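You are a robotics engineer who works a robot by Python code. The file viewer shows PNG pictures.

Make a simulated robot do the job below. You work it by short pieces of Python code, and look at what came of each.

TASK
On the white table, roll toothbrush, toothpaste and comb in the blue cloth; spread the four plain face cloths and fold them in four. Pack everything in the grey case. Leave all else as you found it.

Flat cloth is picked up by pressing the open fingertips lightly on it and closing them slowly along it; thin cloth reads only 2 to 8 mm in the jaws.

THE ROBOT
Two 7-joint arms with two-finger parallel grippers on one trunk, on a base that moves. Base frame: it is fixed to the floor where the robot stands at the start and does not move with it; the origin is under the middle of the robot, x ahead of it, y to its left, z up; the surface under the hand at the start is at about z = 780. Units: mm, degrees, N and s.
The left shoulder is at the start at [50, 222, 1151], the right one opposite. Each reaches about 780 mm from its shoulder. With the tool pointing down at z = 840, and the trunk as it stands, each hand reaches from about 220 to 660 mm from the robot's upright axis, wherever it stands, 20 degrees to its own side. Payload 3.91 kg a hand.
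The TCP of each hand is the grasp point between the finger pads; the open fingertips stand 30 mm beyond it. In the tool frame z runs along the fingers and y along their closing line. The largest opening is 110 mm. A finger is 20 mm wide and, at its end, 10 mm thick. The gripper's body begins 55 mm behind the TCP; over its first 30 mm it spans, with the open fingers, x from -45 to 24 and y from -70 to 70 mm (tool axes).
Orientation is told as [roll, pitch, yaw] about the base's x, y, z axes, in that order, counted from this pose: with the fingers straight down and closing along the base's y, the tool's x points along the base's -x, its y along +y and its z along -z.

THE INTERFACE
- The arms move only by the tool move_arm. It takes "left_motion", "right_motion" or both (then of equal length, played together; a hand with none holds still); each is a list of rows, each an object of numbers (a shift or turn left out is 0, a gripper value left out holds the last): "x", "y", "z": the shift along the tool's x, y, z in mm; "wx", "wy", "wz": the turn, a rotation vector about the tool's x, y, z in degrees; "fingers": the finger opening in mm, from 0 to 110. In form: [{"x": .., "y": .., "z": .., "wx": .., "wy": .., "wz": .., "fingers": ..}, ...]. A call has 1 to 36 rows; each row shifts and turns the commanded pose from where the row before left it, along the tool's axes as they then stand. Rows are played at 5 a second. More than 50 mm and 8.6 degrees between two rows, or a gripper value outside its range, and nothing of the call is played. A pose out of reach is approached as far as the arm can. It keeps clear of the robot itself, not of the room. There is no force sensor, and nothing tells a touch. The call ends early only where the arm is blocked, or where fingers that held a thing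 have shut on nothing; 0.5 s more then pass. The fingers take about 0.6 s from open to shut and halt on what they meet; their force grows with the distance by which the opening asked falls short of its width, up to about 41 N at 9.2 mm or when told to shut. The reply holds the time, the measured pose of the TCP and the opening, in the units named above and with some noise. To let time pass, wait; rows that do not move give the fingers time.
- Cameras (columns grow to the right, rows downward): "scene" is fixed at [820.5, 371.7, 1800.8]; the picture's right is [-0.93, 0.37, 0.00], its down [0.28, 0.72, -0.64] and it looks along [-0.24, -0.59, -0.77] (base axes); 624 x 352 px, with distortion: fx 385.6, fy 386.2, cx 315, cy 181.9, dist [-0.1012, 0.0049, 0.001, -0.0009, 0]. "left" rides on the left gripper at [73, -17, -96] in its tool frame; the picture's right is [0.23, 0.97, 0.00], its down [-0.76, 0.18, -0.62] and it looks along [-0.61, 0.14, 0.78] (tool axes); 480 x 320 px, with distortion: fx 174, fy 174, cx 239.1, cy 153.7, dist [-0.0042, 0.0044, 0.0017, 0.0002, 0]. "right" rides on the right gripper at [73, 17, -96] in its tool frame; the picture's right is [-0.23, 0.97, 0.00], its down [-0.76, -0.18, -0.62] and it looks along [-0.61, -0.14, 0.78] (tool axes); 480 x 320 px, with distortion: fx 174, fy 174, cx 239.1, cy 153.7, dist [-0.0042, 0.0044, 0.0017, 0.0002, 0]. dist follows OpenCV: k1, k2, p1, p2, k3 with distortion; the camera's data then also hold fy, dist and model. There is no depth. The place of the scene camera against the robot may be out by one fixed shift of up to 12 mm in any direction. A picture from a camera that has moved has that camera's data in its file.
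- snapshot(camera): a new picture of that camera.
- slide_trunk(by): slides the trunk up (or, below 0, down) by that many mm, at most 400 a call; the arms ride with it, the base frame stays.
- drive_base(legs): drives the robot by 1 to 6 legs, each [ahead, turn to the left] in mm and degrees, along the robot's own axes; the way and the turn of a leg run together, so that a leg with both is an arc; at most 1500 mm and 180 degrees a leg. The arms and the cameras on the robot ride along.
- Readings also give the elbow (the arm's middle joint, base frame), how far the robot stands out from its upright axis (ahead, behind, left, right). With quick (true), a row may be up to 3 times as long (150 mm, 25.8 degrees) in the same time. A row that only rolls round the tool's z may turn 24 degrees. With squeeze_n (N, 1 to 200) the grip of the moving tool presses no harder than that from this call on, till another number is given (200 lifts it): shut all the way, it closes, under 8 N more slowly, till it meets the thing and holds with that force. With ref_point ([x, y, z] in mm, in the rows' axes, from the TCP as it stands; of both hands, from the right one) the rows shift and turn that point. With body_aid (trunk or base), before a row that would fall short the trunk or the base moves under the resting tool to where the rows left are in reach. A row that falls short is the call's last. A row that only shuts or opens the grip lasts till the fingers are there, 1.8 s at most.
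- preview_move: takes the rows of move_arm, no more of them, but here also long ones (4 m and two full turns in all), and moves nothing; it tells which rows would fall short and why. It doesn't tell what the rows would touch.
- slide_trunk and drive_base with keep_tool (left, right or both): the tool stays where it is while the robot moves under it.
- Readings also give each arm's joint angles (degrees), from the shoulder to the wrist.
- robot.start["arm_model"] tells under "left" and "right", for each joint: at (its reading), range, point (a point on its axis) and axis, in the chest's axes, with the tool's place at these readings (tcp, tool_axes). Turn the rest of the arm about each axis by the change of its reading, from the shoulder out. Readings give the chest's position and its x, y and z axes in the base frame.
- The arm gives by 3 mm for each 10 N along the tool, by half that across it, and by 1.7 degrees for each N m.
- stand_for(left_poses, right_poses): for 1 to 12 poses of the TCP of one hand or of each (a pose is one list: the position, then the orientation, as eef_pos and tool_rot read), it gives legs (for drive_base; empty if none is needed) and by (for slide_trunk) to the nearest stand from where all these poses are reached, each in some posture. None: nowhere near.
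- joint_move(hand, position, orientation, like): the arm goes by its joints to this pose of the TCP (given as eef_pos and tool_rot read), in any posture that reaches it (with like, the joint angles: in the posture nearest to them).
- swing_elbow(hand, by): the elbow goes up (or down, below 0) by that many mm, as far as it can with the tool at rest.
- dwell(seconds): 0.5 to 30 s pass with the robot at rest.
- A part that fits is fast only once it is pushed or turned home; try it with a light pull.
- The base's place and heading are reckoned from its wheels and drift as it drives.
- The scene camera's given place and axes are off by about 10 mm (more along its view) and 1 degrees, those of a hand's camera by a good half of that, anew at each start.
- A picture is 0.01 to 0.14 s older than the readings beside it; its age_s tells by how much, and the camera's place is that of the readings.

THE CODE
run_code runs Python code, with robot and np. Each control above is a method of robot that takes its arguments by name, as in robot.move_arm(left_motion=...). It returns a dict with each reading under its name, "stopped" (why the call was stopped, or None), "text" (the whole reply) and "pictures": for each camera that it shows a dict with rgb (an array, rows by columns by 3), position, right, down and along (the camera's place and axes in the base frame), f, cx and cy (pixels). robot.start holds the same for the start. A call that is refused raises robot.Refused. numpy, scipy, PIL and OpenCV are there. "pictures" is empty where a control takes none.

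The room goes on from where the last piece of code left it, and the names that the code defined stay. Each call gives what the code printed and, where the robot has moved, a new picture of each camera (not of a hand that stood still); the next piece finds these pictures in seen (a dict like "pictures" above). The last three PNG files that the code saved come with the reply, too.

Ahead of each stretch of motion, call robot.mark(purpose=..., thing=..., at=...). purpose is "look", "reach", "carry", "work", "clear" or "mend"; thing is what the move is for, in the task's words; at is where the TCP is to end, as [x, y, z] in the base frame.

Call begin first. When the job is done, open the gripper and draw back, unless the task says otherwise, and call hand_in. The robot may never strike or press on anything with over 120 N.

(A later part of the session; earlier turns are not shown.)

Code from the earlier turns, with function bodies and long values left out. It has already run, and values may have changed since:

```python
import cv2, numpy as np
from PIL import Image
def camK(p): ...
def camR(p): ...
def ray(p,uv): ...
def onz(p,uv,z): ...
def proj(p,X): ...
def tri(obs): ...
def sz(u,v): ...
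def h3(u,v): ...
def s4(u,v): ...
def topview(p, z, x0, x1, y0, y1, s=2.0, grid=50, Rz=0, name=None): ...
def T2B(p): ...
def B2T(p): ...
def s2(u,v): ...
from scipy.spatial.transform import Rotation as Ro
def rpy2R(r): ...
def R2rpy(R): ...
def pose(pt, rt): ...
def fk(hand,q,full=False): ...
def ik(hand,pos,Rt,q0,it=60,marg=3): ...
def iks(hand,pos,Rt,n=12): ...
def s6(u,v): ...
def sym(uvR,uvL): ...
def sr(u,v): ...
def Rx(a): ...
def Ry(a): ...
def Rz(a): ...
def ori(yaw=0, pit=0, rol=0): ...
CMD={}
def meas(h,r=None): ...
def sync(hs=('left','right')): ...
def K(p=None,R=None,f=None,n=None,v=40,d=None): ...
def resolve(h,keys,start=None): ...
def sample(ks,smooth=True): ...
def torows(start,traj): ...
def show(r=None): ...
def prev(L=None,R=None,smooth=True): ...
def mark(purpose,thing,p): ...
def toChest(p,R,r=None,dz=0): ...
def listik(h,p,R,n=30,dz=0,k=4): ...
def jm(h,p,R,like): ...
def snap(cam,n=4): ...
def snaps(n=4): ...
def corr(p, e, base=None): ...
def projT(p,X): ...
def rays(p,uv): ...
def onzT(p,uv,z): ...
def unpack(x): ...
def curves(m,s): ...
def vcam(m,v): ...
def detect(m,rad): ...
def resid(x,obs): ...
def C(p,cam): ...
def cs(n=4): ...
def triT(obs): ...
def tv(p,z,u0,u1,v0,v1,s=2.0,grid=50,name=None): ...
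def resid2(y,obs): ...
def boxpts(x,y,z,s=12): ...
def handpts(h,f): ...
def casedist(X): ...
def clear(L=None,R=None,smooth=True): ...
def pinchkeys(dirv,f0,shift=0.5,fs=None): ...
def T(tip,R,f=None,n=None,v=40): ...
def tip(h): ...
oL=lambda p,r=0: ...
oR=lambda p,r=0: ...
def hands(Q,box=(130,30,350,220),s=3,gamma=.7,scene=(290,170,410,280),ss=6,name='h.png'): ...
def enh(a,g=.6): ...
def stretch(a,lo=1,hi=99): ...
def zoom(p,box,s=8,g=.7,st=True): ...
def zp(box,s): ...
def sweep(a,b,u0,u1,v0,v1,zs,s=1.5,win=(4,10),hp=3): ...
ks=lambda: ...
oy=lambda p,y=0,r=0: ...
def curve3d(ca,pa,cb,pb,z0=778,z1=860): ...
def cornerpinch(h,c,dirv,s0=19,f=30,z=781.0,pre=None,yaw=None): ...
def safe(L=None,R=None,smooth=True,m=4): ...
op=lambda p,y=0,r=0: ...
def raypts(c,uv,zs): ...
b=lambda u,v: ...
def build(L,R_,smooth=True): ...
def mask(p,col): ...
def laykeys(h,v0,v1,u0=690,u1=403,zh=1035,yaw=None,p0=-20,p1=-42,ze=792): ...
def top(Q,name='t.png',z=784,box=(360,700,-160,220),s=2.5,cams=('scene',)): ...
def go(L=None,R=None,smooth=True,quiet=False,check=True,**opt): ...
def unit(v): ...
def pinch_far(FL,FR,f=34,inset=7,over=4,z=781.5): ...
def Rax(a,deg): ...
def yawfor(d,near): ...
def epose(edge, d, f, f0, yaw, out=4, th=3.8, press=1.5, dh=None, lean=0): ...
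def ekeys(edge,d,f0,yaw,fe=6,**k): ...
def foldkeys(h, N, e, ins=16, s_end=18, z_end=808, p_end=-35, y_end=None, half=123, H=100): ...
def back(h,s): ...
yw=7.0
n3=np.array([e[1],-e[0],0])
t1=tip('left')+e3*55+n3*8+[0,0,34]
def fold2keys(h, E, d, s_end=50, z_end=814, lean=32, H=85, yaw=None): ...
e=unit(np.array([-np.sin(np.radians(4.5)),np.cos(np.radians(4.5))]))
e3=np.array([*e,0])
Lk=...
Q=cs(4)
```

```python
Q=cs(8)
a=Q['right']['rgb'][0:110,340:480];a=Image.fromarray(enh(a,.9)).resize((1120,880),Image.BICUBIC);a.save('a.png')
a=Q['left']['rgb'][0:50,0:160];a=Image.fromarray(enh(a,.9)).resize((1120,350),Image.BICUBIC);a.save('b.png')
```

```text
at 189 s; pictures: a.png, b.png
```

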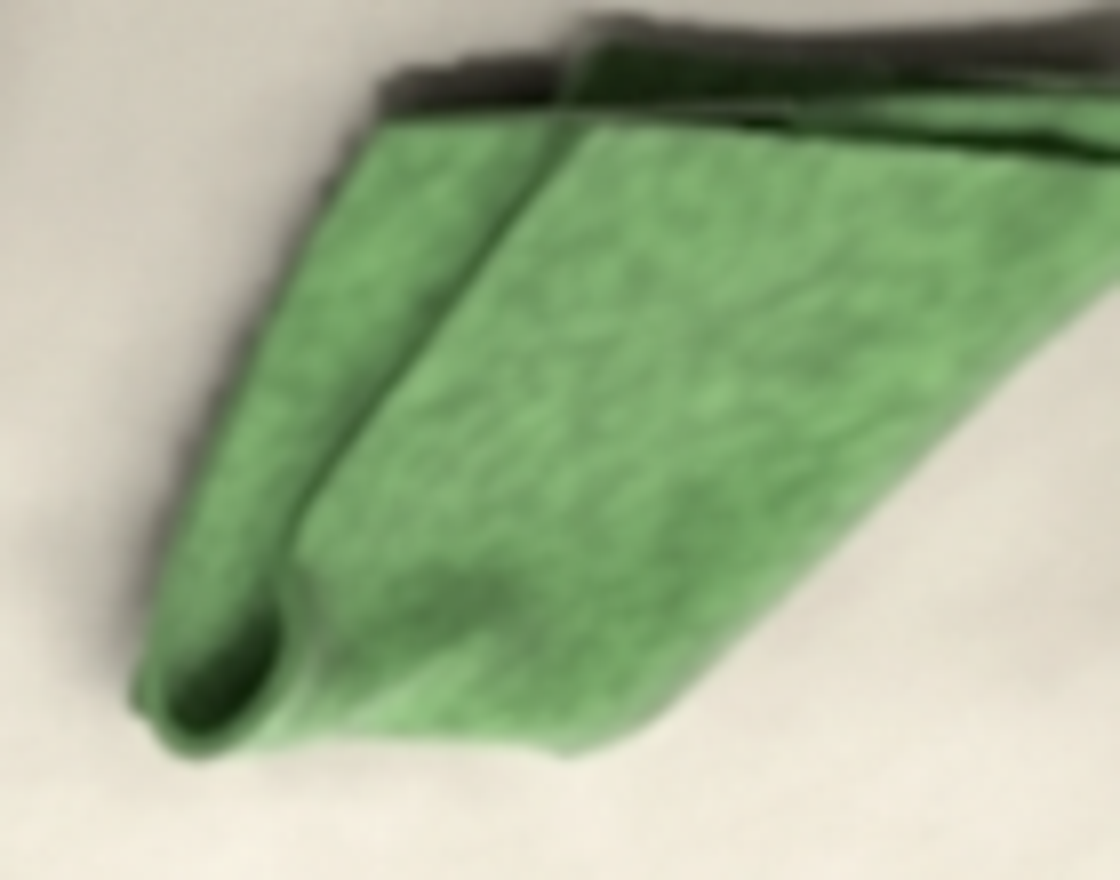

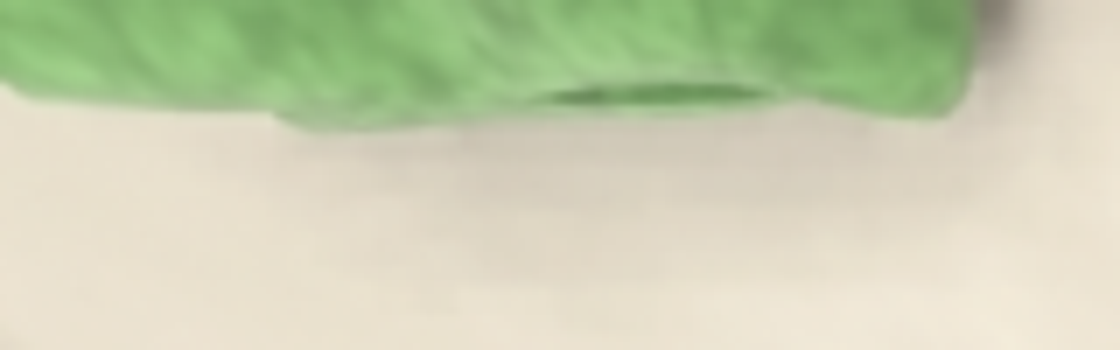

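```python
def crop(p,box,s,g=.8,grid=10):
    a=p['rgb'][box[1]:box[3],box[0]:box[2]];a=(255*(a/255.)**g).astype('u1')
    a=np.array(Image.fromarray(a).resize((a.shape[1]*s,a.shape[0]*s),Image.BICUBIC))
    import cv2
    if grid:
        for x in range((box[0]//grid+1)*grid,box[2],grid):
            X=int((x-box[0]+.5)*s);cv2.line(a,(X,0),(X,8),(255,0,255),1);cv2.putText(a,str(x),(X-12,20),0,.4,(255,0,255),1)
        for y in range((box[1]//grid+1)*grid,box[3],grid):
            Y=int((y-box[1]+.5)*s);cv2.line(a,(0,Y),(8,Y),(255,0,255),1);cv2.putText(a,str(y),(10,Y+4),0,.4,(255,0,255),1)
    return a
def side(ims,name):
    H=max(i.shape[0] for i in ims);Image.fromarray(np.hstack([np.pad(i,((0,H-i.shape[0]),(0,4),(0,0))) for i in ims])).save(name)
side([crop(Q['left'],(195,95,285,185),9),crop(Q['scene'],(245,245,325,325),10)],'a.png')
side([crop(Q['right'],(350,120,430,190),9)],'b.png')
QO=Q
```

```text
at 189 s; pictures: a.png, b.png
```

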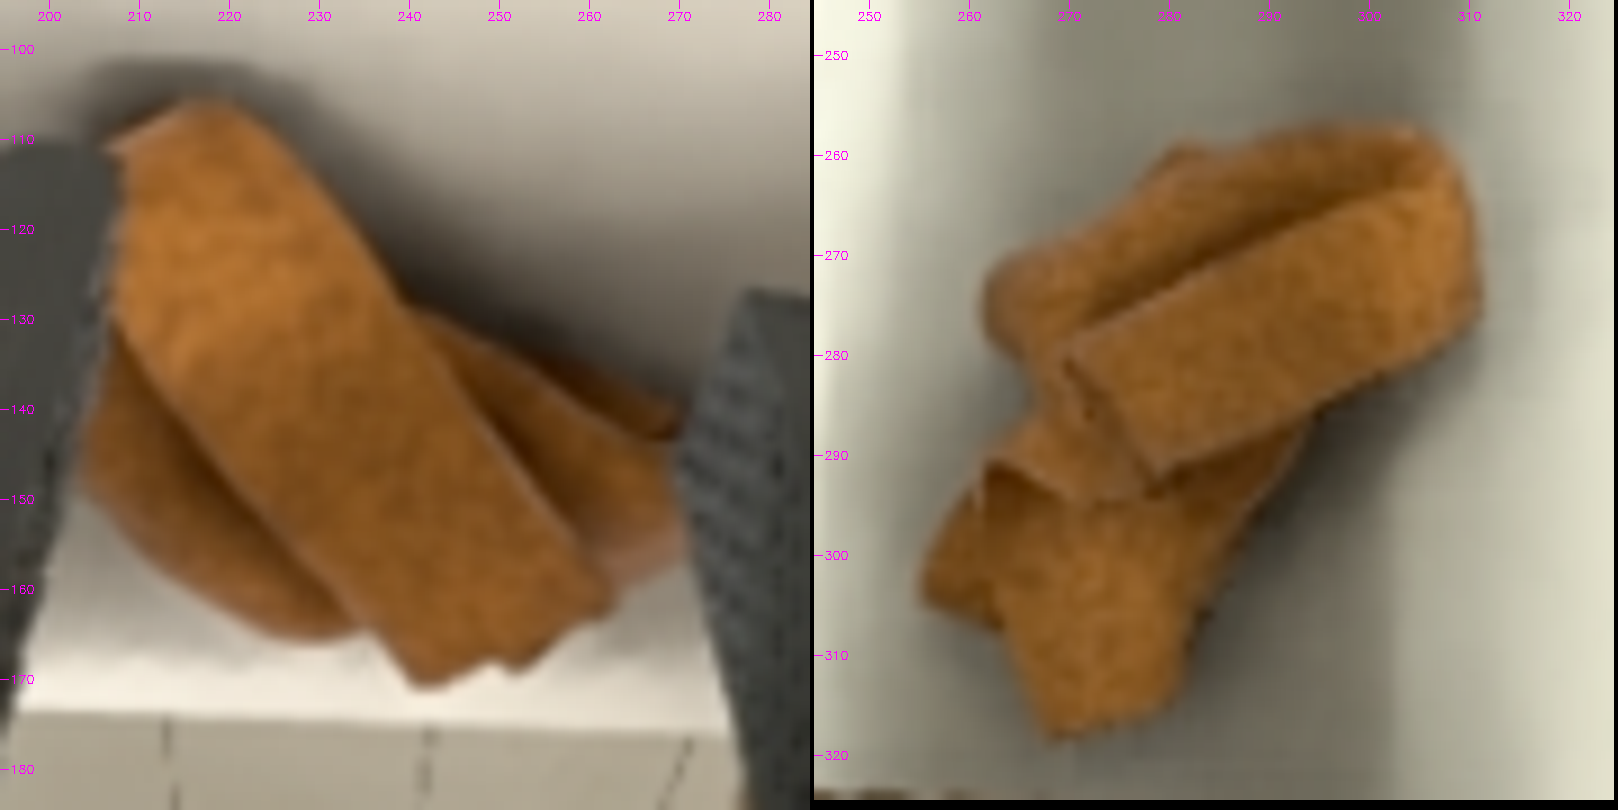

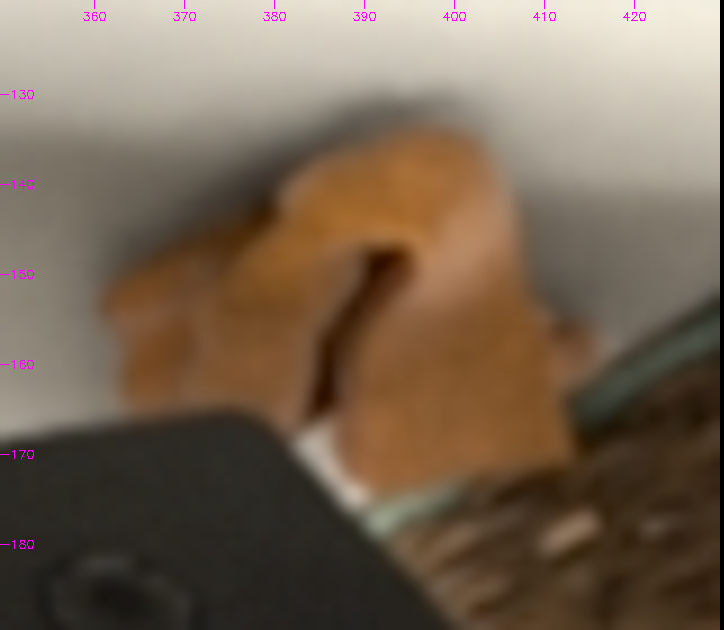

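```python
S,L_,R_=Q['scene'],Q['left'],Q['right']
print('A',triT([(S,(269.5,279.5)),(L_,(241,171))]))
print('B',triT([(S,(278.5,292)),(L_,(263,161))]))
print('bend',triT([(S,(311,275)),(L_,(222,108))]))
for nm,uv in dict(c1=(268,318.5),c2=(280,315),c3=(255.5,304),c4=(281,259),c5=(262,290.5)).items(): print(nm,onzT(S,[uv],786),onzT(S,[uv],810))
print(triT([(S,(269.5,279.5)),(R_,(391,175))]),triT([(S,(278.5,292)),(R_,(413,171))]))
```

```text
A (array([754.2, 211.9, 837.5]), [0.3, 0.3])
B (array([725.5, 248. , 835.9]), [2.3, 2.3])
bend (array([645.1, 173.5, 792.5]), [0.7, 0.7])
c1 [[753.46050768 300.24066252 786.        ]] [[750.01618982 308.67728531 810.        ]]
c2 [[722.53416666 289.24632032 786.        ]] [[719.82628576 297.94474712 810.        ]]
c3 [[791.93887328 261.87298233 786.        ]] [[787.57828503 271.2232398  810.        ]]
c4 [[735.55311733 122.5527193  786.        ]] [[732.53522121 135.22055612 810.        ]]
c5 [[779.02643979 222.19812807 786.        ]] [[774.97333031 232.49314744 810.        ]]
(array([754.1, 213.3, 840.7]), [0.7, 0.7]) (array([724.6, 249.3, 842.2]), [1.5, 1.5])
at 189 s; pictures: none, as the robot has not moved
```

```python
def epose(edge,d,f,f0,yaw,out=4,th=3.8,press=1.5,dh=None,lean=0,smax=.3):
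    d=unit(np.array([d[0],d[1],0.]));a=np.cross([0,0,1],d);dh=th-.5 if dh is None else dh
    t=np.degrees(np.arcsin(min(dh/(max(f,12)+10),smax)))
    R=Rax(a,t)@Rax(d,lean)@ori(yaw);yo=Rax(a,t)@d
    P=np.array([edge[0],edge[1],780+th-press+10*abs(np.sin(np.radians(lean)))])-d*(f0-out)
    return P+yo*f/2,R
top(Q,'t.png',z=790,box=(370,600,-130,200),s=2.2,cams=('scene','left','right'))
e=unit(np.array([-np.sin(np.radians(3)),np.cos(np.radians(3))]))
hR,dnR,cR=ekeys([470,95],e,60,3,th=14.6,out=6,fe=16,smax=.45)
hR['p']=hR['p']+[0,0,18];hR['n']=6
Rk=[T([470,-90,930],op(-8,10,0),60,n=6),hR]
Lk=[T([680,275,900],op(-25,-55),44,n=8),K(n=4)]
safe(Lk,Rk);prev(Lk,Rk)
print('final pinch pose');prev(Lk+[K(n=3),K(n=3)],Rk+[dnR,dict(cR[-2],n=3,f=20)])
```

```text
clear {'left case': 328.2, 'left tip-table': 106.5, 'left body-table': 171.5, 'right case': 46.0, 'right tip-table': 41.0, 'right body-table': 120.8, 'hands': 92.2}
rows 12 max step 33.5
every row is in reach
final pinch pose
rows 18 max step 40.4
every row is in reach
at 189 s; pictures: scene
```

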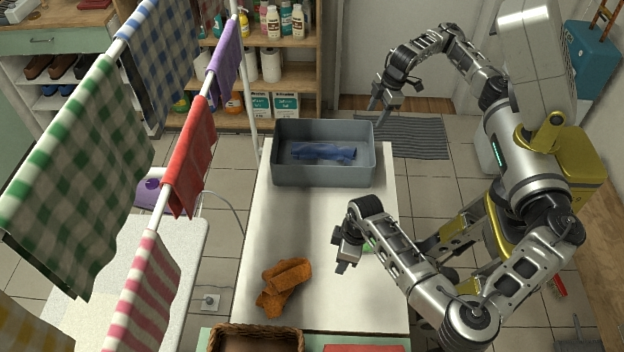

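```python
mark('reach','green face cloth',hR['p'])
go(Lk,Rk)
Q=cs(6)
top(Q,'t.png',z=790,box=(370,600,-130,200),s=2.2,cams=('scene','right'))
side([crop(Q['left'],(140,60,320,200),5),crop(Q['right'],(60,0,380,200),3,grid=20)],'a.png')
```

```text
left [667.2 274.3 928. ] err [-0.2 -0.7  0.8] [-0.1 -0.3 -0.1] gap 44.6 q [93.4, 47.4, -104.2, 90.9, 72.6, -60.7, -4.6]
right [471.1  77.2 857.7] err [ 0.1  0.7 -0.7] [-0.6 -0.  -0.3] gap 59.8 q [76.2, -1.8, -95.1, 84.4, 75.4, -96.3, 84.3]
t 192.3 chest [  98.3   28.2 1149.7] stopped None
at 192 s; pictures: scene, right, left, t.png, a.png
```

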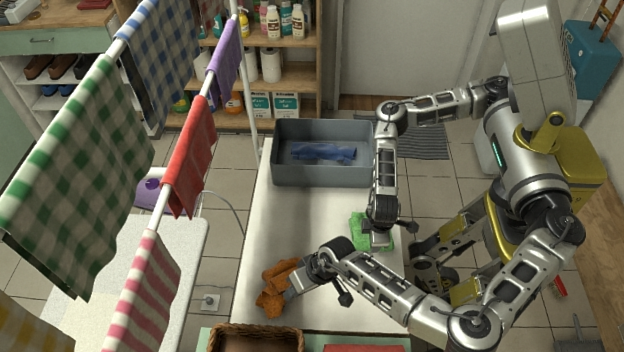

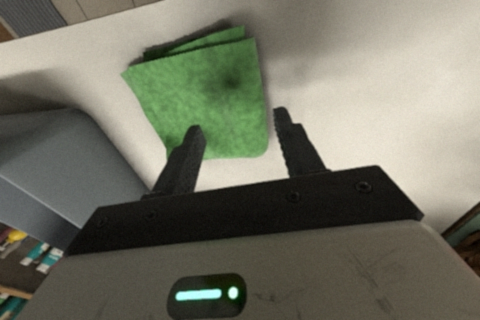

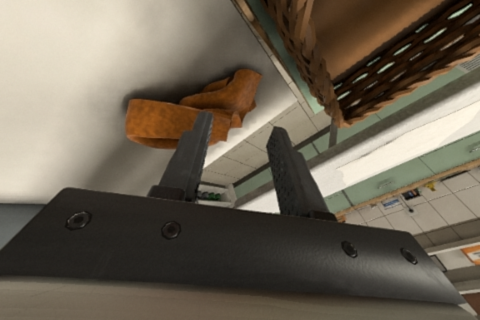

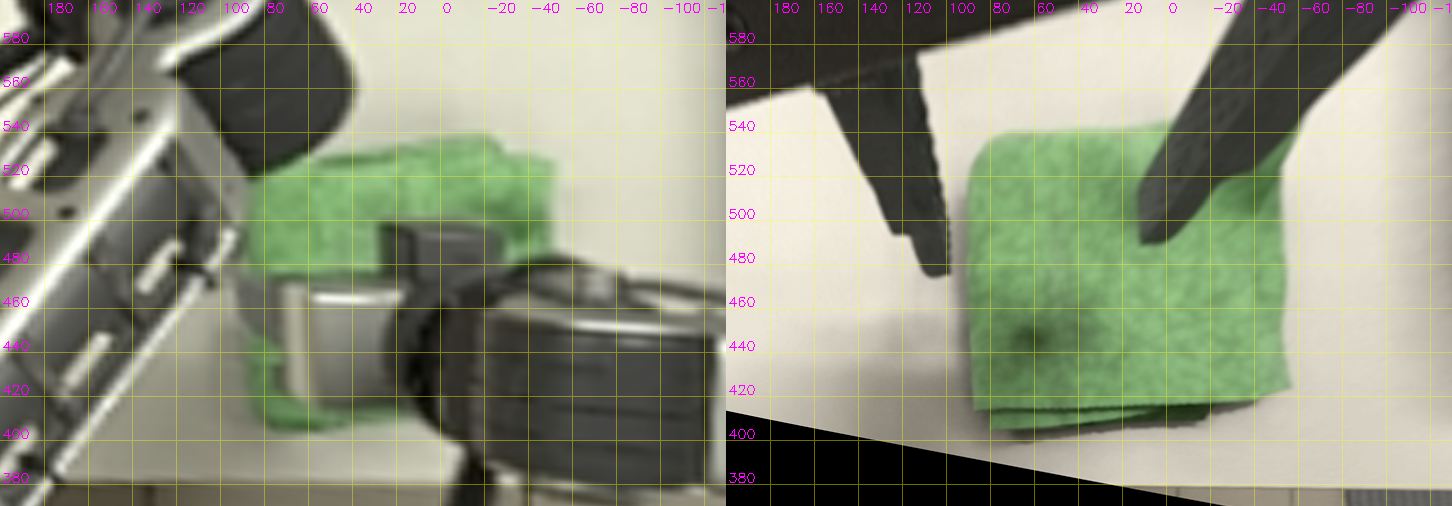

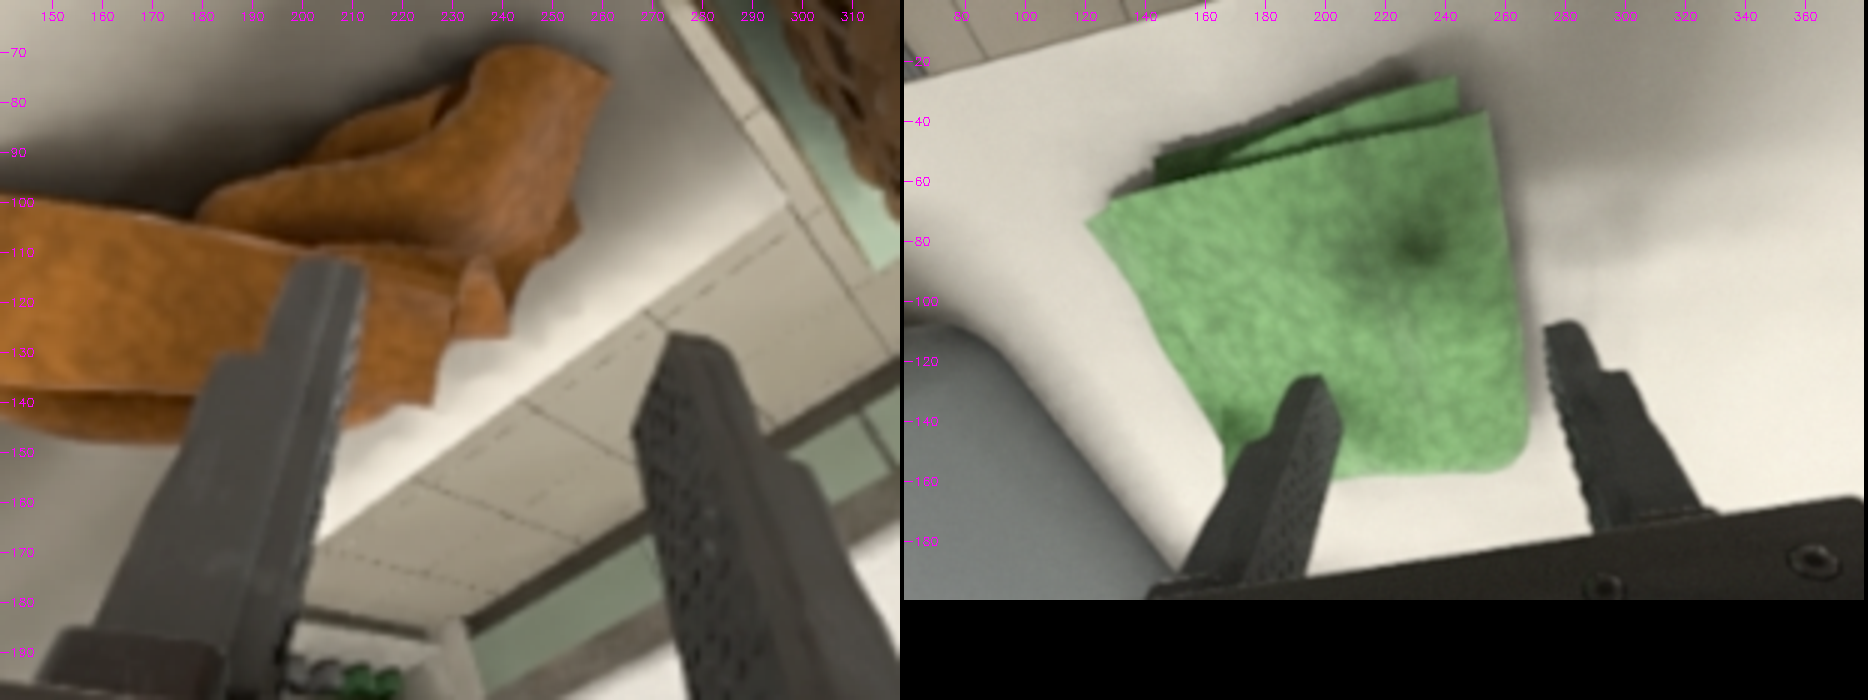

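```python
QO2=Q
sync(('right',))
e=unit(np.array([-np.sin(np.radians(2)),np.cos(np.radians(2))]))
hR,dnR,cR=ekeys([471,91],e,56,2,th=14.6,out=6,fe=16,smax=.45)
dnR['n']=4
safe(None,[dnR])
mark('reach','green face cloth',dnR['p'])
go(None,[dnR])
mark('work','green face cloth',cR[-2]['p'])
go(None,cR,smooth=False)
Q=cs(4)
side([crop(Q['right'],(100,0,360,200),4,grid=20),crop(Q['scene'],(330,190,420,280),8)],'a.png')
```

```text
clear {'right case': 182.8, 'right tip-table': -1.0, 'right body-table': 78.0, 'hands': 94.0}
left [667.1 274.4 928.1] err [-0.2 -0.6  0.9] [-0.1 -0.3 -0.1] gap 44.6 q [93.4, 47.4, -104.2, 90.9, 72.6, -60.8, -4.6]
right [472.1  75.3 817.4] err [0.6 0.5 1. ] [ 0.2 -0.1  0.3] gap 56.9 q [72.2, -2.1, -97.9, 81.1, 71.8, -92.5, 83.2]
t 193.5 chest [  98.2   28.4 1149.6] stopped None
left [666.8 274.2 928.4] err [-0.6 -0.8  1.2] [-0.  -0.3 -0.1] gap 44.6 q [93.5, 47.4, -104.2, 91.0, 72.6, -60.8, -4.6]
right [472.7  61.8 818.3] err [0.6 0.1 2. ] [-0.1  0.1 -0.1] gap 10.8 q [72.9, -9.5, -102.0, 71.8, 73.0, -103.0, 82.4]
t 196.6 chest [  98.    28.1 1149.5] stopped None
at 197 s; pictures: scene, right, a.png
```

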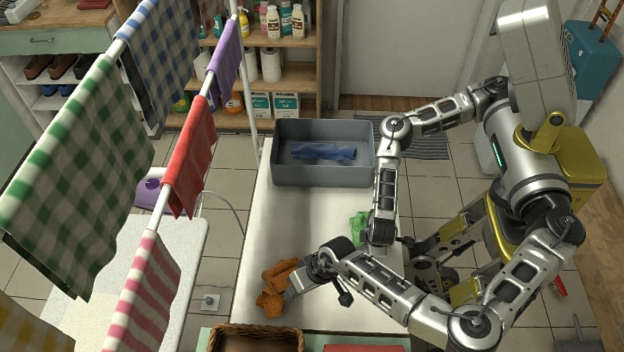

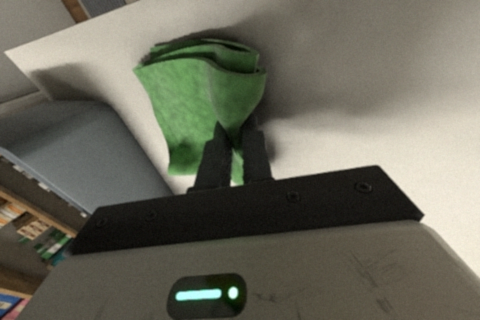

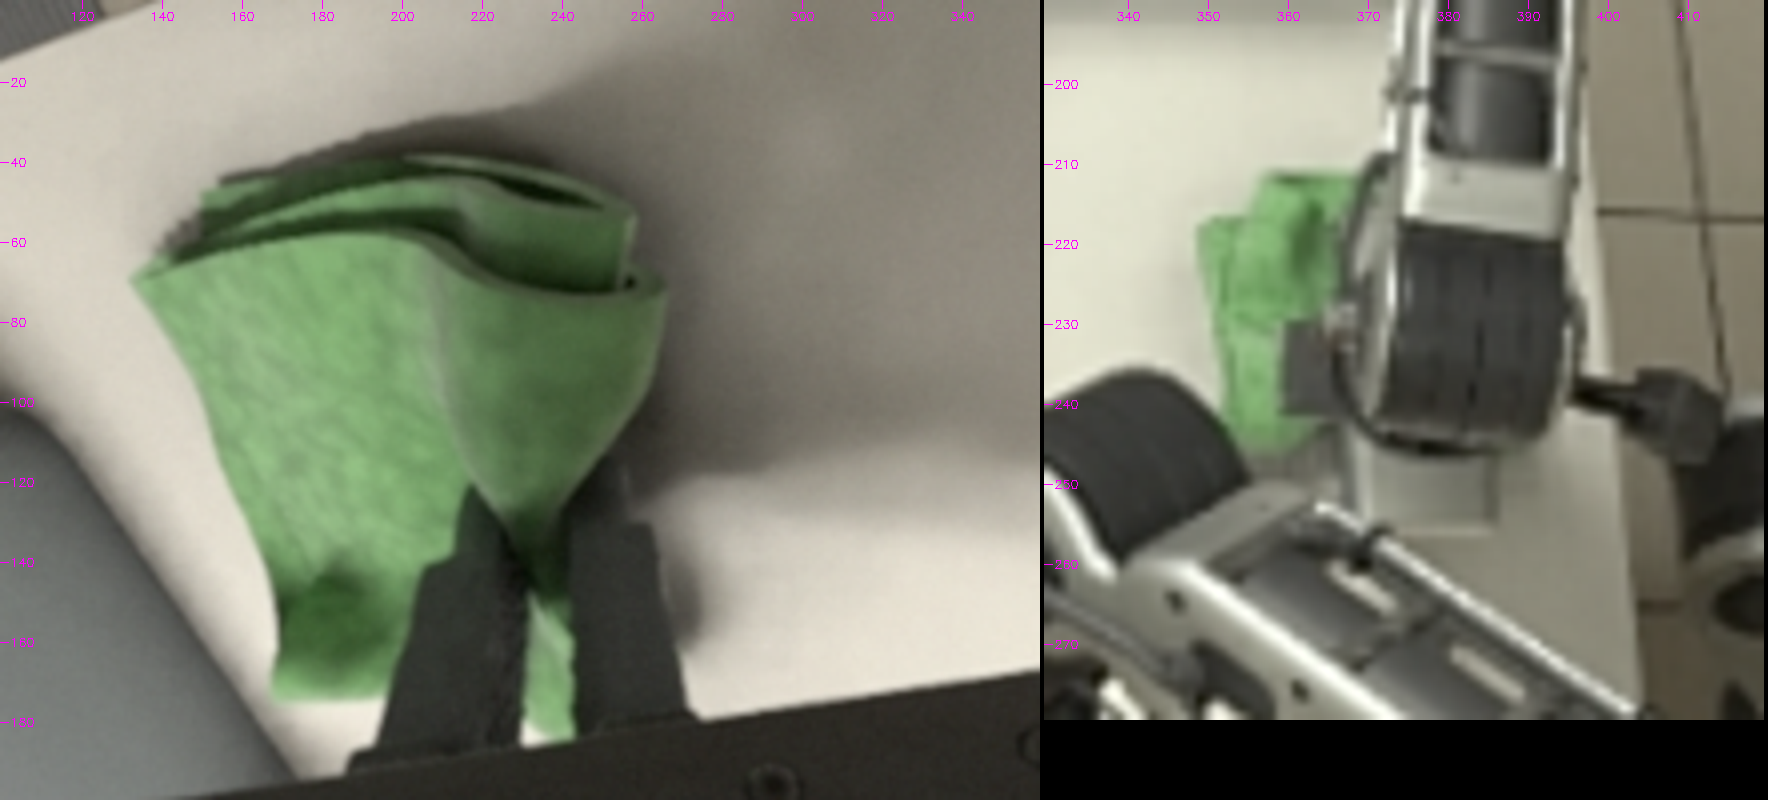

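```python
Rk=[K(d=[0,-4,14],n=2),T([478,15,865],op(-4,8,-24),n=3),T([530,-50,975],op(-18,45,-14),n=5),T([610,-140,1010],op(-30,78,-3),n=5)]
safe(None,Rk);prev(None,Rk)
mark('carry','green face cloth',T([690,-227,805],op(-25,92))['p'])
go(None,Rk)
Q=cs(4)
side([crop(Q['right'],(60,0,420,220),3,grid=20),crop(Q['scene'],(260,100,400,220),6,grid=20)],'a.png')
```

```text
clear {'right case': 112.9, 'right tip-table': 7.4, 'right body-table': 64.6, 'hands': 80.7}
rows 15 max step 30.5
every row is in reach
left [667.  274.3 928.2] err [-0.3 -0.7  1. ] [-0.  -0.3 -0.1] gap 44.6 q [93.4, 47.4, -104.2, 91.0, 72.6, -60.8, -4.6]
right [ 595.9 -139.9 1034.7] err [ 0.9 -1.2 -1.2] [ 0.4 -0.1  0.1] gap 9.7 q [102.9, 44.1, -95.9, 111.5, 70.8, -80.1, -9.6]
t 200.1 chest [  98.5   28.3 1149.6] stopped None
at 200 s; pictures: scene, right, a.png
```

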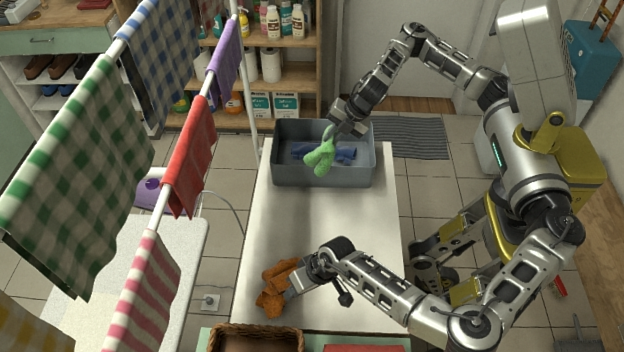

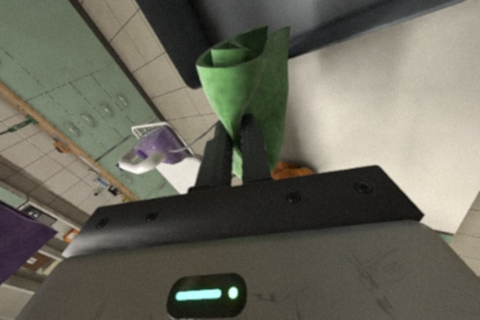

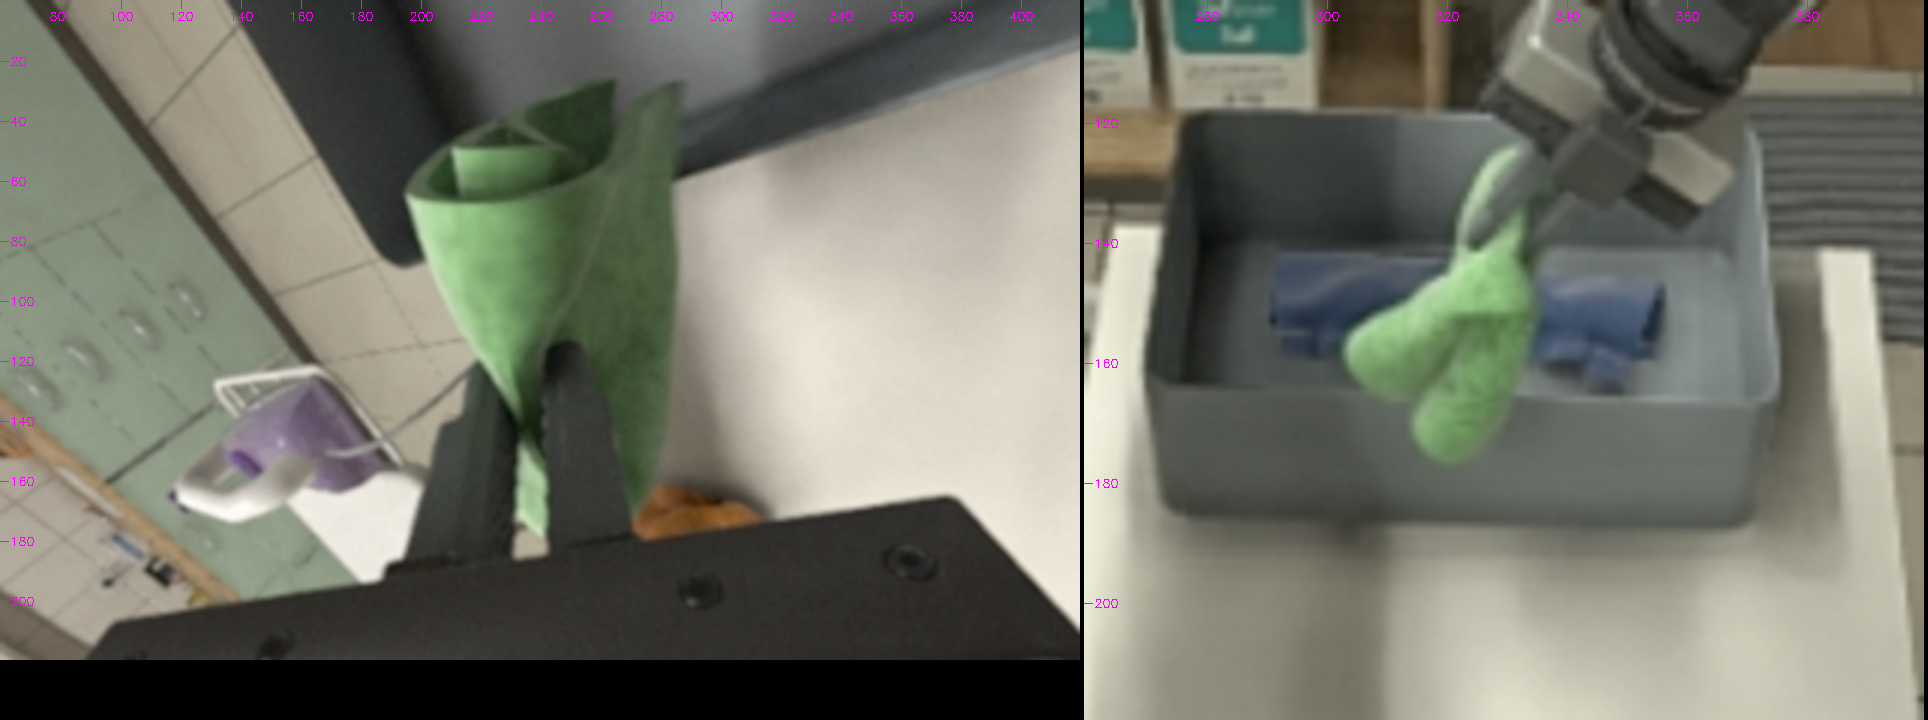

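```python
def ray(p,uv):
    a=np.array(onzT(p,[uv],800))[0];b=np.array(onzT(p,[uv],900))[0];return a,(b-a)/100
def onv(p,uv,v):
    a,d=ray(p,uv);return (a+d*(v-a[1])/d[1]).round(1)
def onu(p,uv,u):
    a,d=ray(p,uv);return (a+d*(u-a[0])/d[0]).round(1)
print(tip('right'))
for v in(-70,-85,-100):print(v,onv(Q['scene'],(320,176),v),onv(Q['scene'],(305,162),v))
for v in(-190,-200,-210):print(v,onv(Q['right'],(287,27),v),onv(Q['right'],(264,27),v),onv(Q['right'],(196,65),v))
vc=-229
Rk=[T([690,-215,1005],op(-35,90),n=4),T([748,vc,950],op(-36,91),n=3),T([748,vc,888],op(-36,91),n=3),T([728,vc,848],op(-36,91),n=2),T([692,vc,818],op(-34,91),n=3),T([668,vc,808],op(-32,91),n=2)]
safe(None,Rk);prev(None,Rk)
```

```text
[ 610. -140. 1010.]
-70 [629.  -70.  937.3] [671.2 -70.  996. ]
-85 [629.4 -85.  919.6] [672.5 -85.  979.5]
-100 [ 629.8 -100.   901.8] [ 673.8 -100.   962.9]
-190 [ 566. -190.  970.] [ 633.7 -190.   859.3] [ 686.4 -190.   945.3]
-200 [ 527.7 -200.  1076.4] [ 542.6 -200.  1051.9] [ 554.3 -200.  1070.9]
-210 [ 489.3 -210.  1182.7] [ 451.6 -210.  1244.4] [ 422.2 -210.  1196.5]
clear {'right case': 27.7, 'right tip-table': 20.0, 'right body-table': 69.7, 'hands': 334.0}
rows 17 max step 32.5
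every row is in reach
at 203 s; pictures: scene
```

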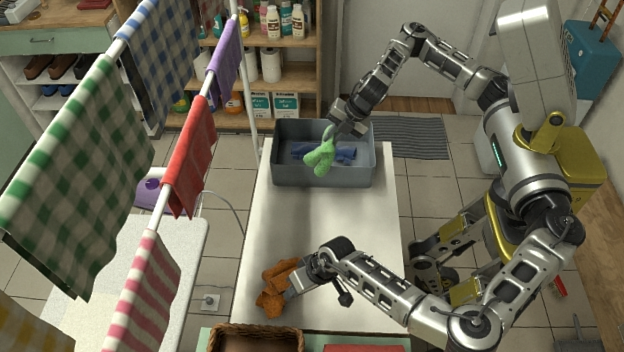

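```python
Rk=[T([680,-205,1005],op(-31,89),n=3),T([722,vc,955],op(-31,91),n=3),T([724,vc,888],op(-32,91),n=3),T([710,vc,852],op(-34,91),n=2),T([682,vc,822],op(-36,91),n=2),T([660,vc,810],op(-36,91),n=2)]
safe(None,Rk)
go(None,Rk)
Q=cs(4)
side([crop(Q['right'],(60,0,420,220),3,grid=20),crop(Q['scene'],(260,100,400,220),6,grid=20)],'a.png')
```

```text
clear {'right case': 27.7, 'right tip-table': 21.2, 'right body-table': 65.1, 'hands': 335.9}
left [667.1 274.5 928.2] err [-0.2 -0.5  1. ] [-0.1 -0.3 -0.1] gap 44.6 q [93.4, 47.4, -104.2, 90.9, 72.5, -60.7, -4.5]
right [ 643.  -228.8  832.8] err [ 0.6  0.2 -1.5] [ 0.3 -0.  -0. ] gap 9.7 q [77.3, 50.9, -104.1, 96.6, 42.2, -47.7, -22.1]
t 206.1 chest [  98.4   28.4 1150.2] stopped None
at 206 s; pictures: scene, right, a.png
```

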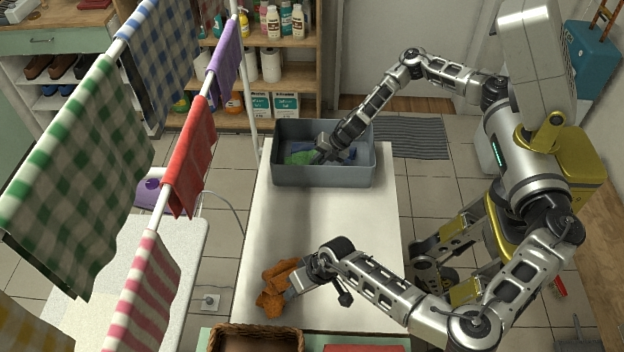

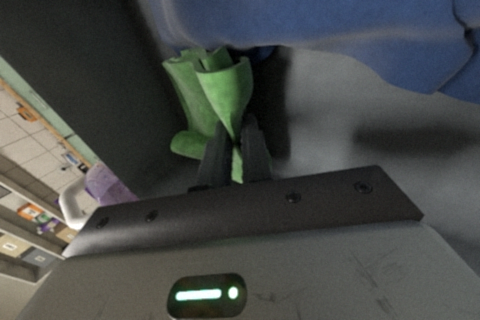

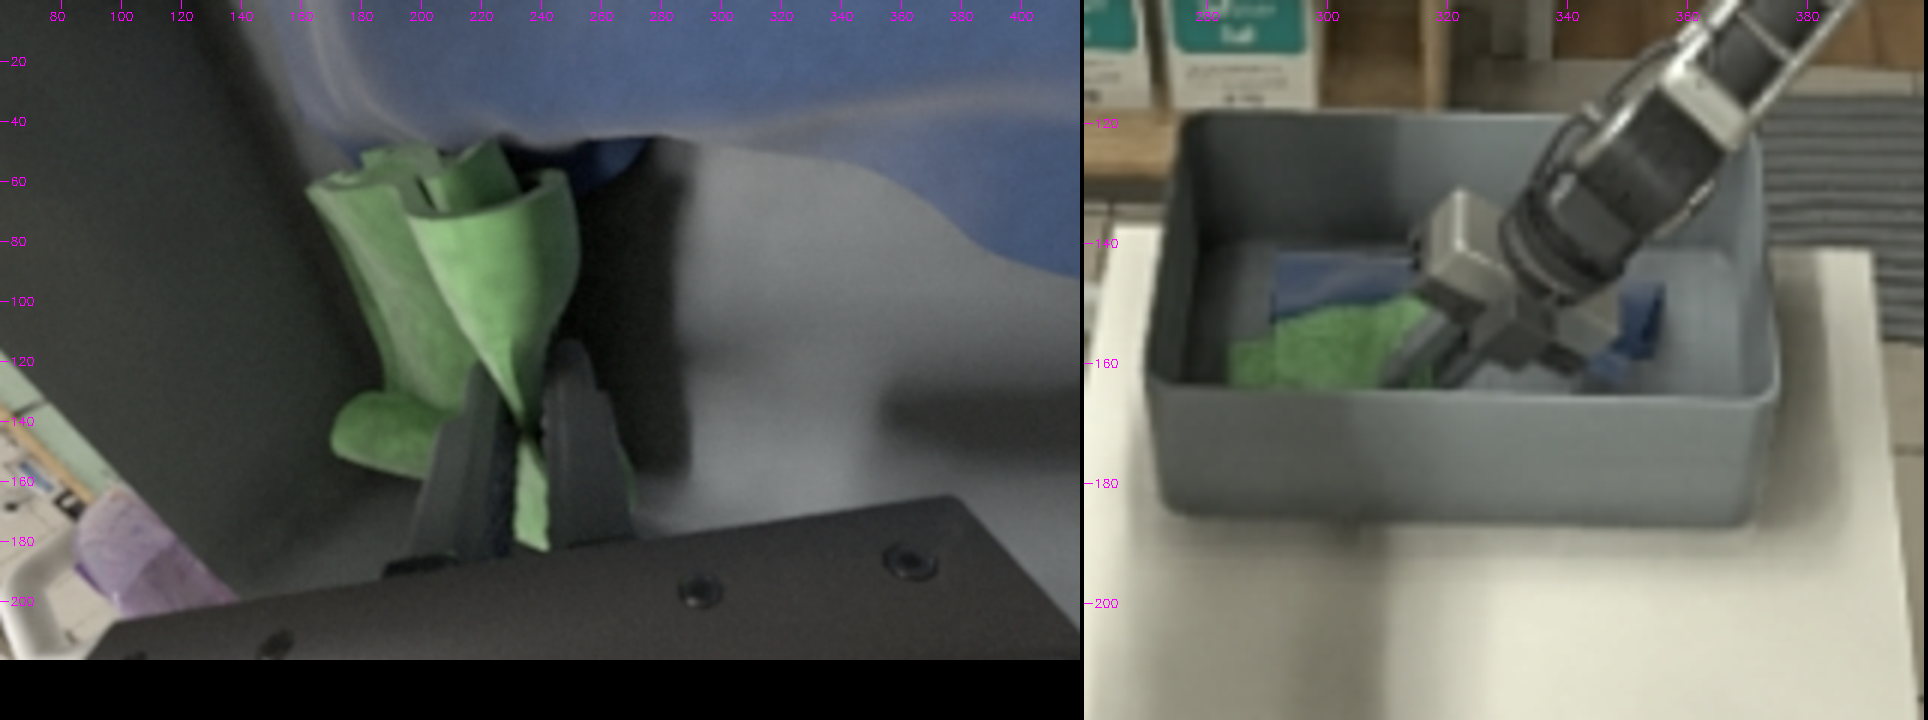

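```python
Rk=[K(d=[-4,4,2],f=40,n=3),K(d=back('right',40)+[0,0,0],n=3),T([615,-222,930],op(-26,85),40,n=4),T([590,-190,985],op(-15,70),40,n=3)]
safe(None,Rk)
mark('clear','green face cloth',Rk[-1]['p'])
go(None,Rk)
Q=cs(6)
top(Q,'t.png',z=800,box=(440,800,-380,-140),s=2.5,cams=('scene','right'))
side([crop(Q['right'],(60,0,420,220),3,grid=20),crop(Q['scene'],(260,100,400,220),6,grid=20)],'a.png')
```

```text
clear {'right case': 23.8, 'right tip-table': 14.3, 'right body-table': 65.3, 'hands': 359.7}
left [667.1 274.2 928.1] err [-0.2 -0.8  0.9] [-0.  -0.3 -0.1] gap 44.6 q [93.7, 47.5, -104.1, 91.0, 72.8, -61.1, -4.7]
right [ 582.3 -190.6 1013.2] err [ 0.1 -0.6 -0.8] [ 0.2  0.1 -0. ] gap 40.0 q [99.9, 50.2, -93.2, 104.6, 85.2, -83.7, -15.6]
t 209.2 chest [  98.5   28.2 1146.7] stopped None
at 209 s; pictures: scene, right, t.png, a.png
```

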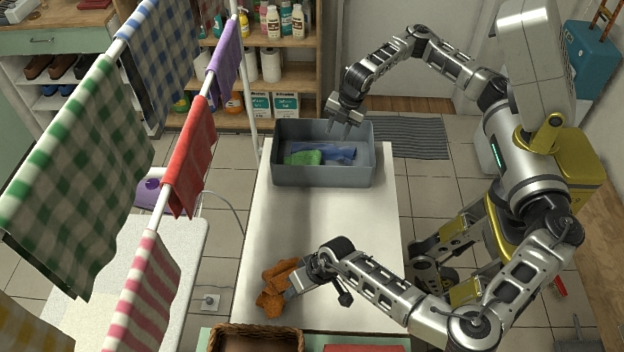

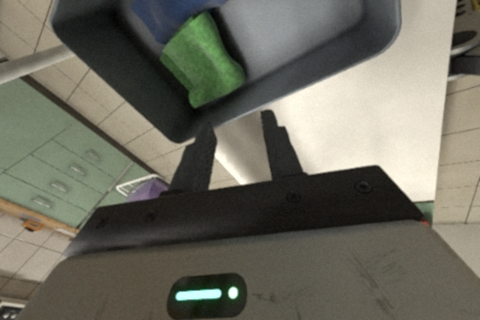

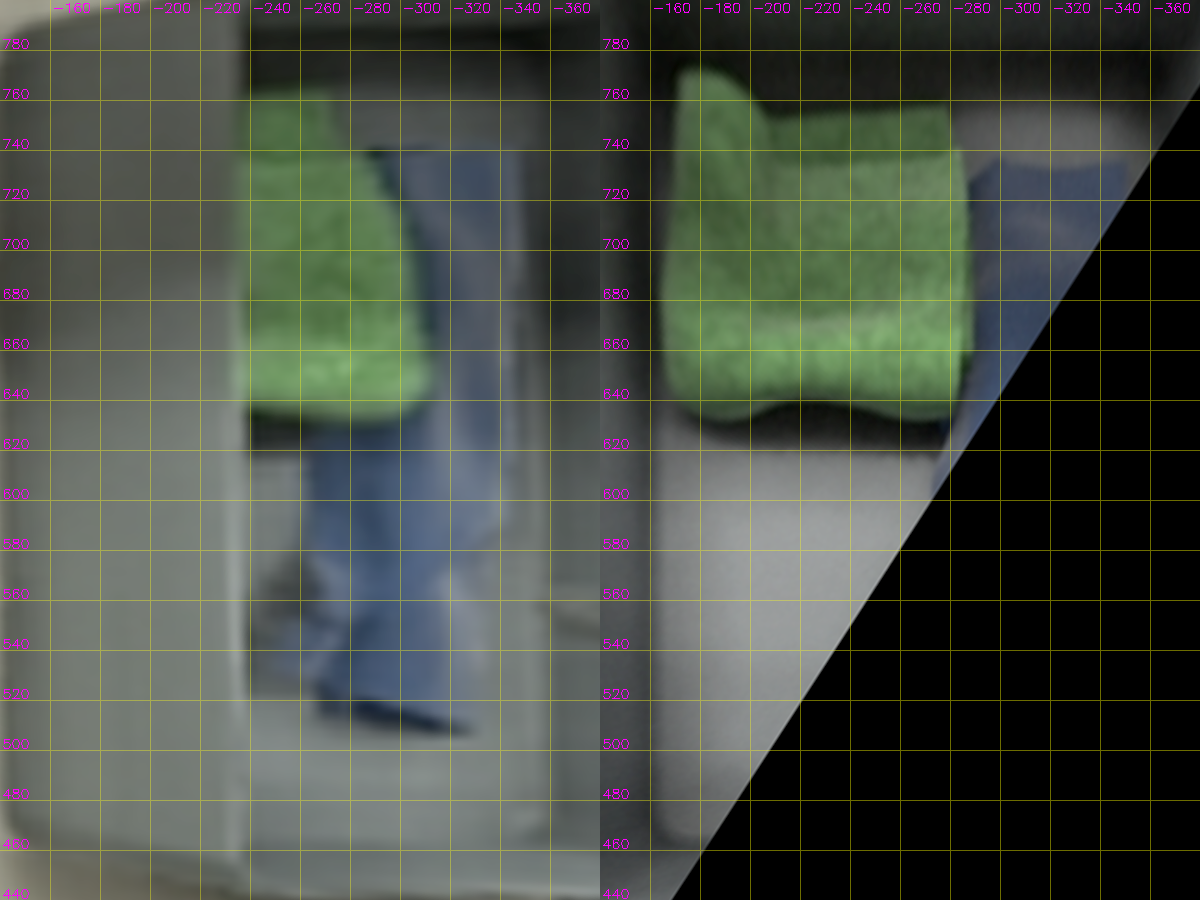

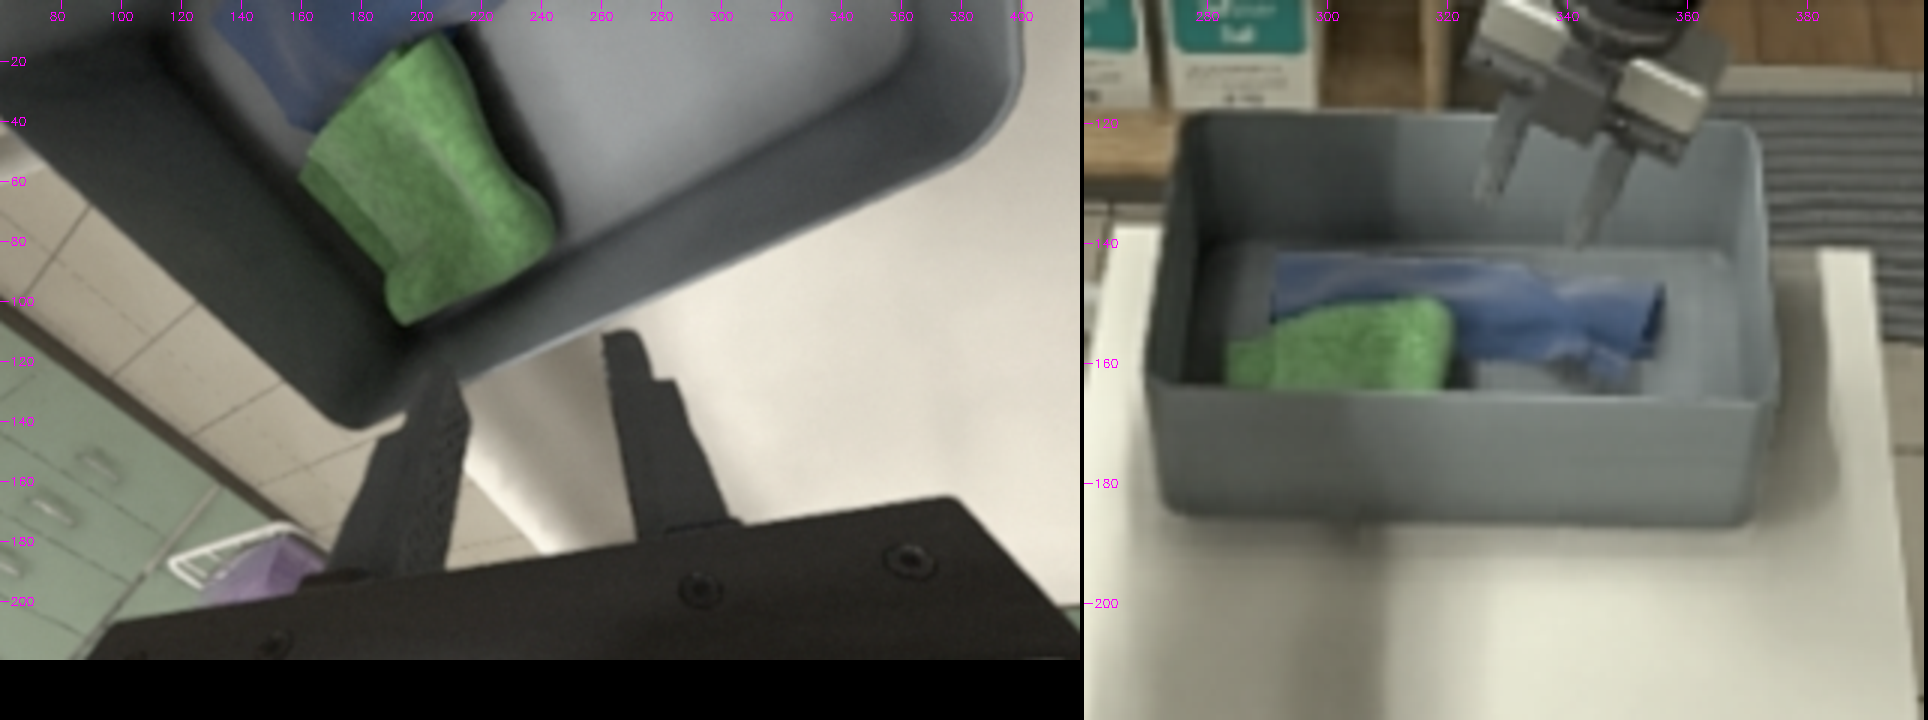

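```python
Q=cs(10)
A=np.array([754,212.5,839]);B=np.array([725,248.5,839])
print(projT(Q['left'],[A,B]))
side([crop(Q['left'],(120,60,280,165),10,g=.7)],'a.png')
side([crop(Q['scene'],(245,245,325,325),12,g=.7)],'b.png')
print(B2T(Q['left']['position']))
```

```text
[[226.57108354 141.21475402]
 [232.2422274  117.54439917]]
[581.07386407 319.45665931 982.66770609]
at 209 s; pictures: a.png, b.png
```

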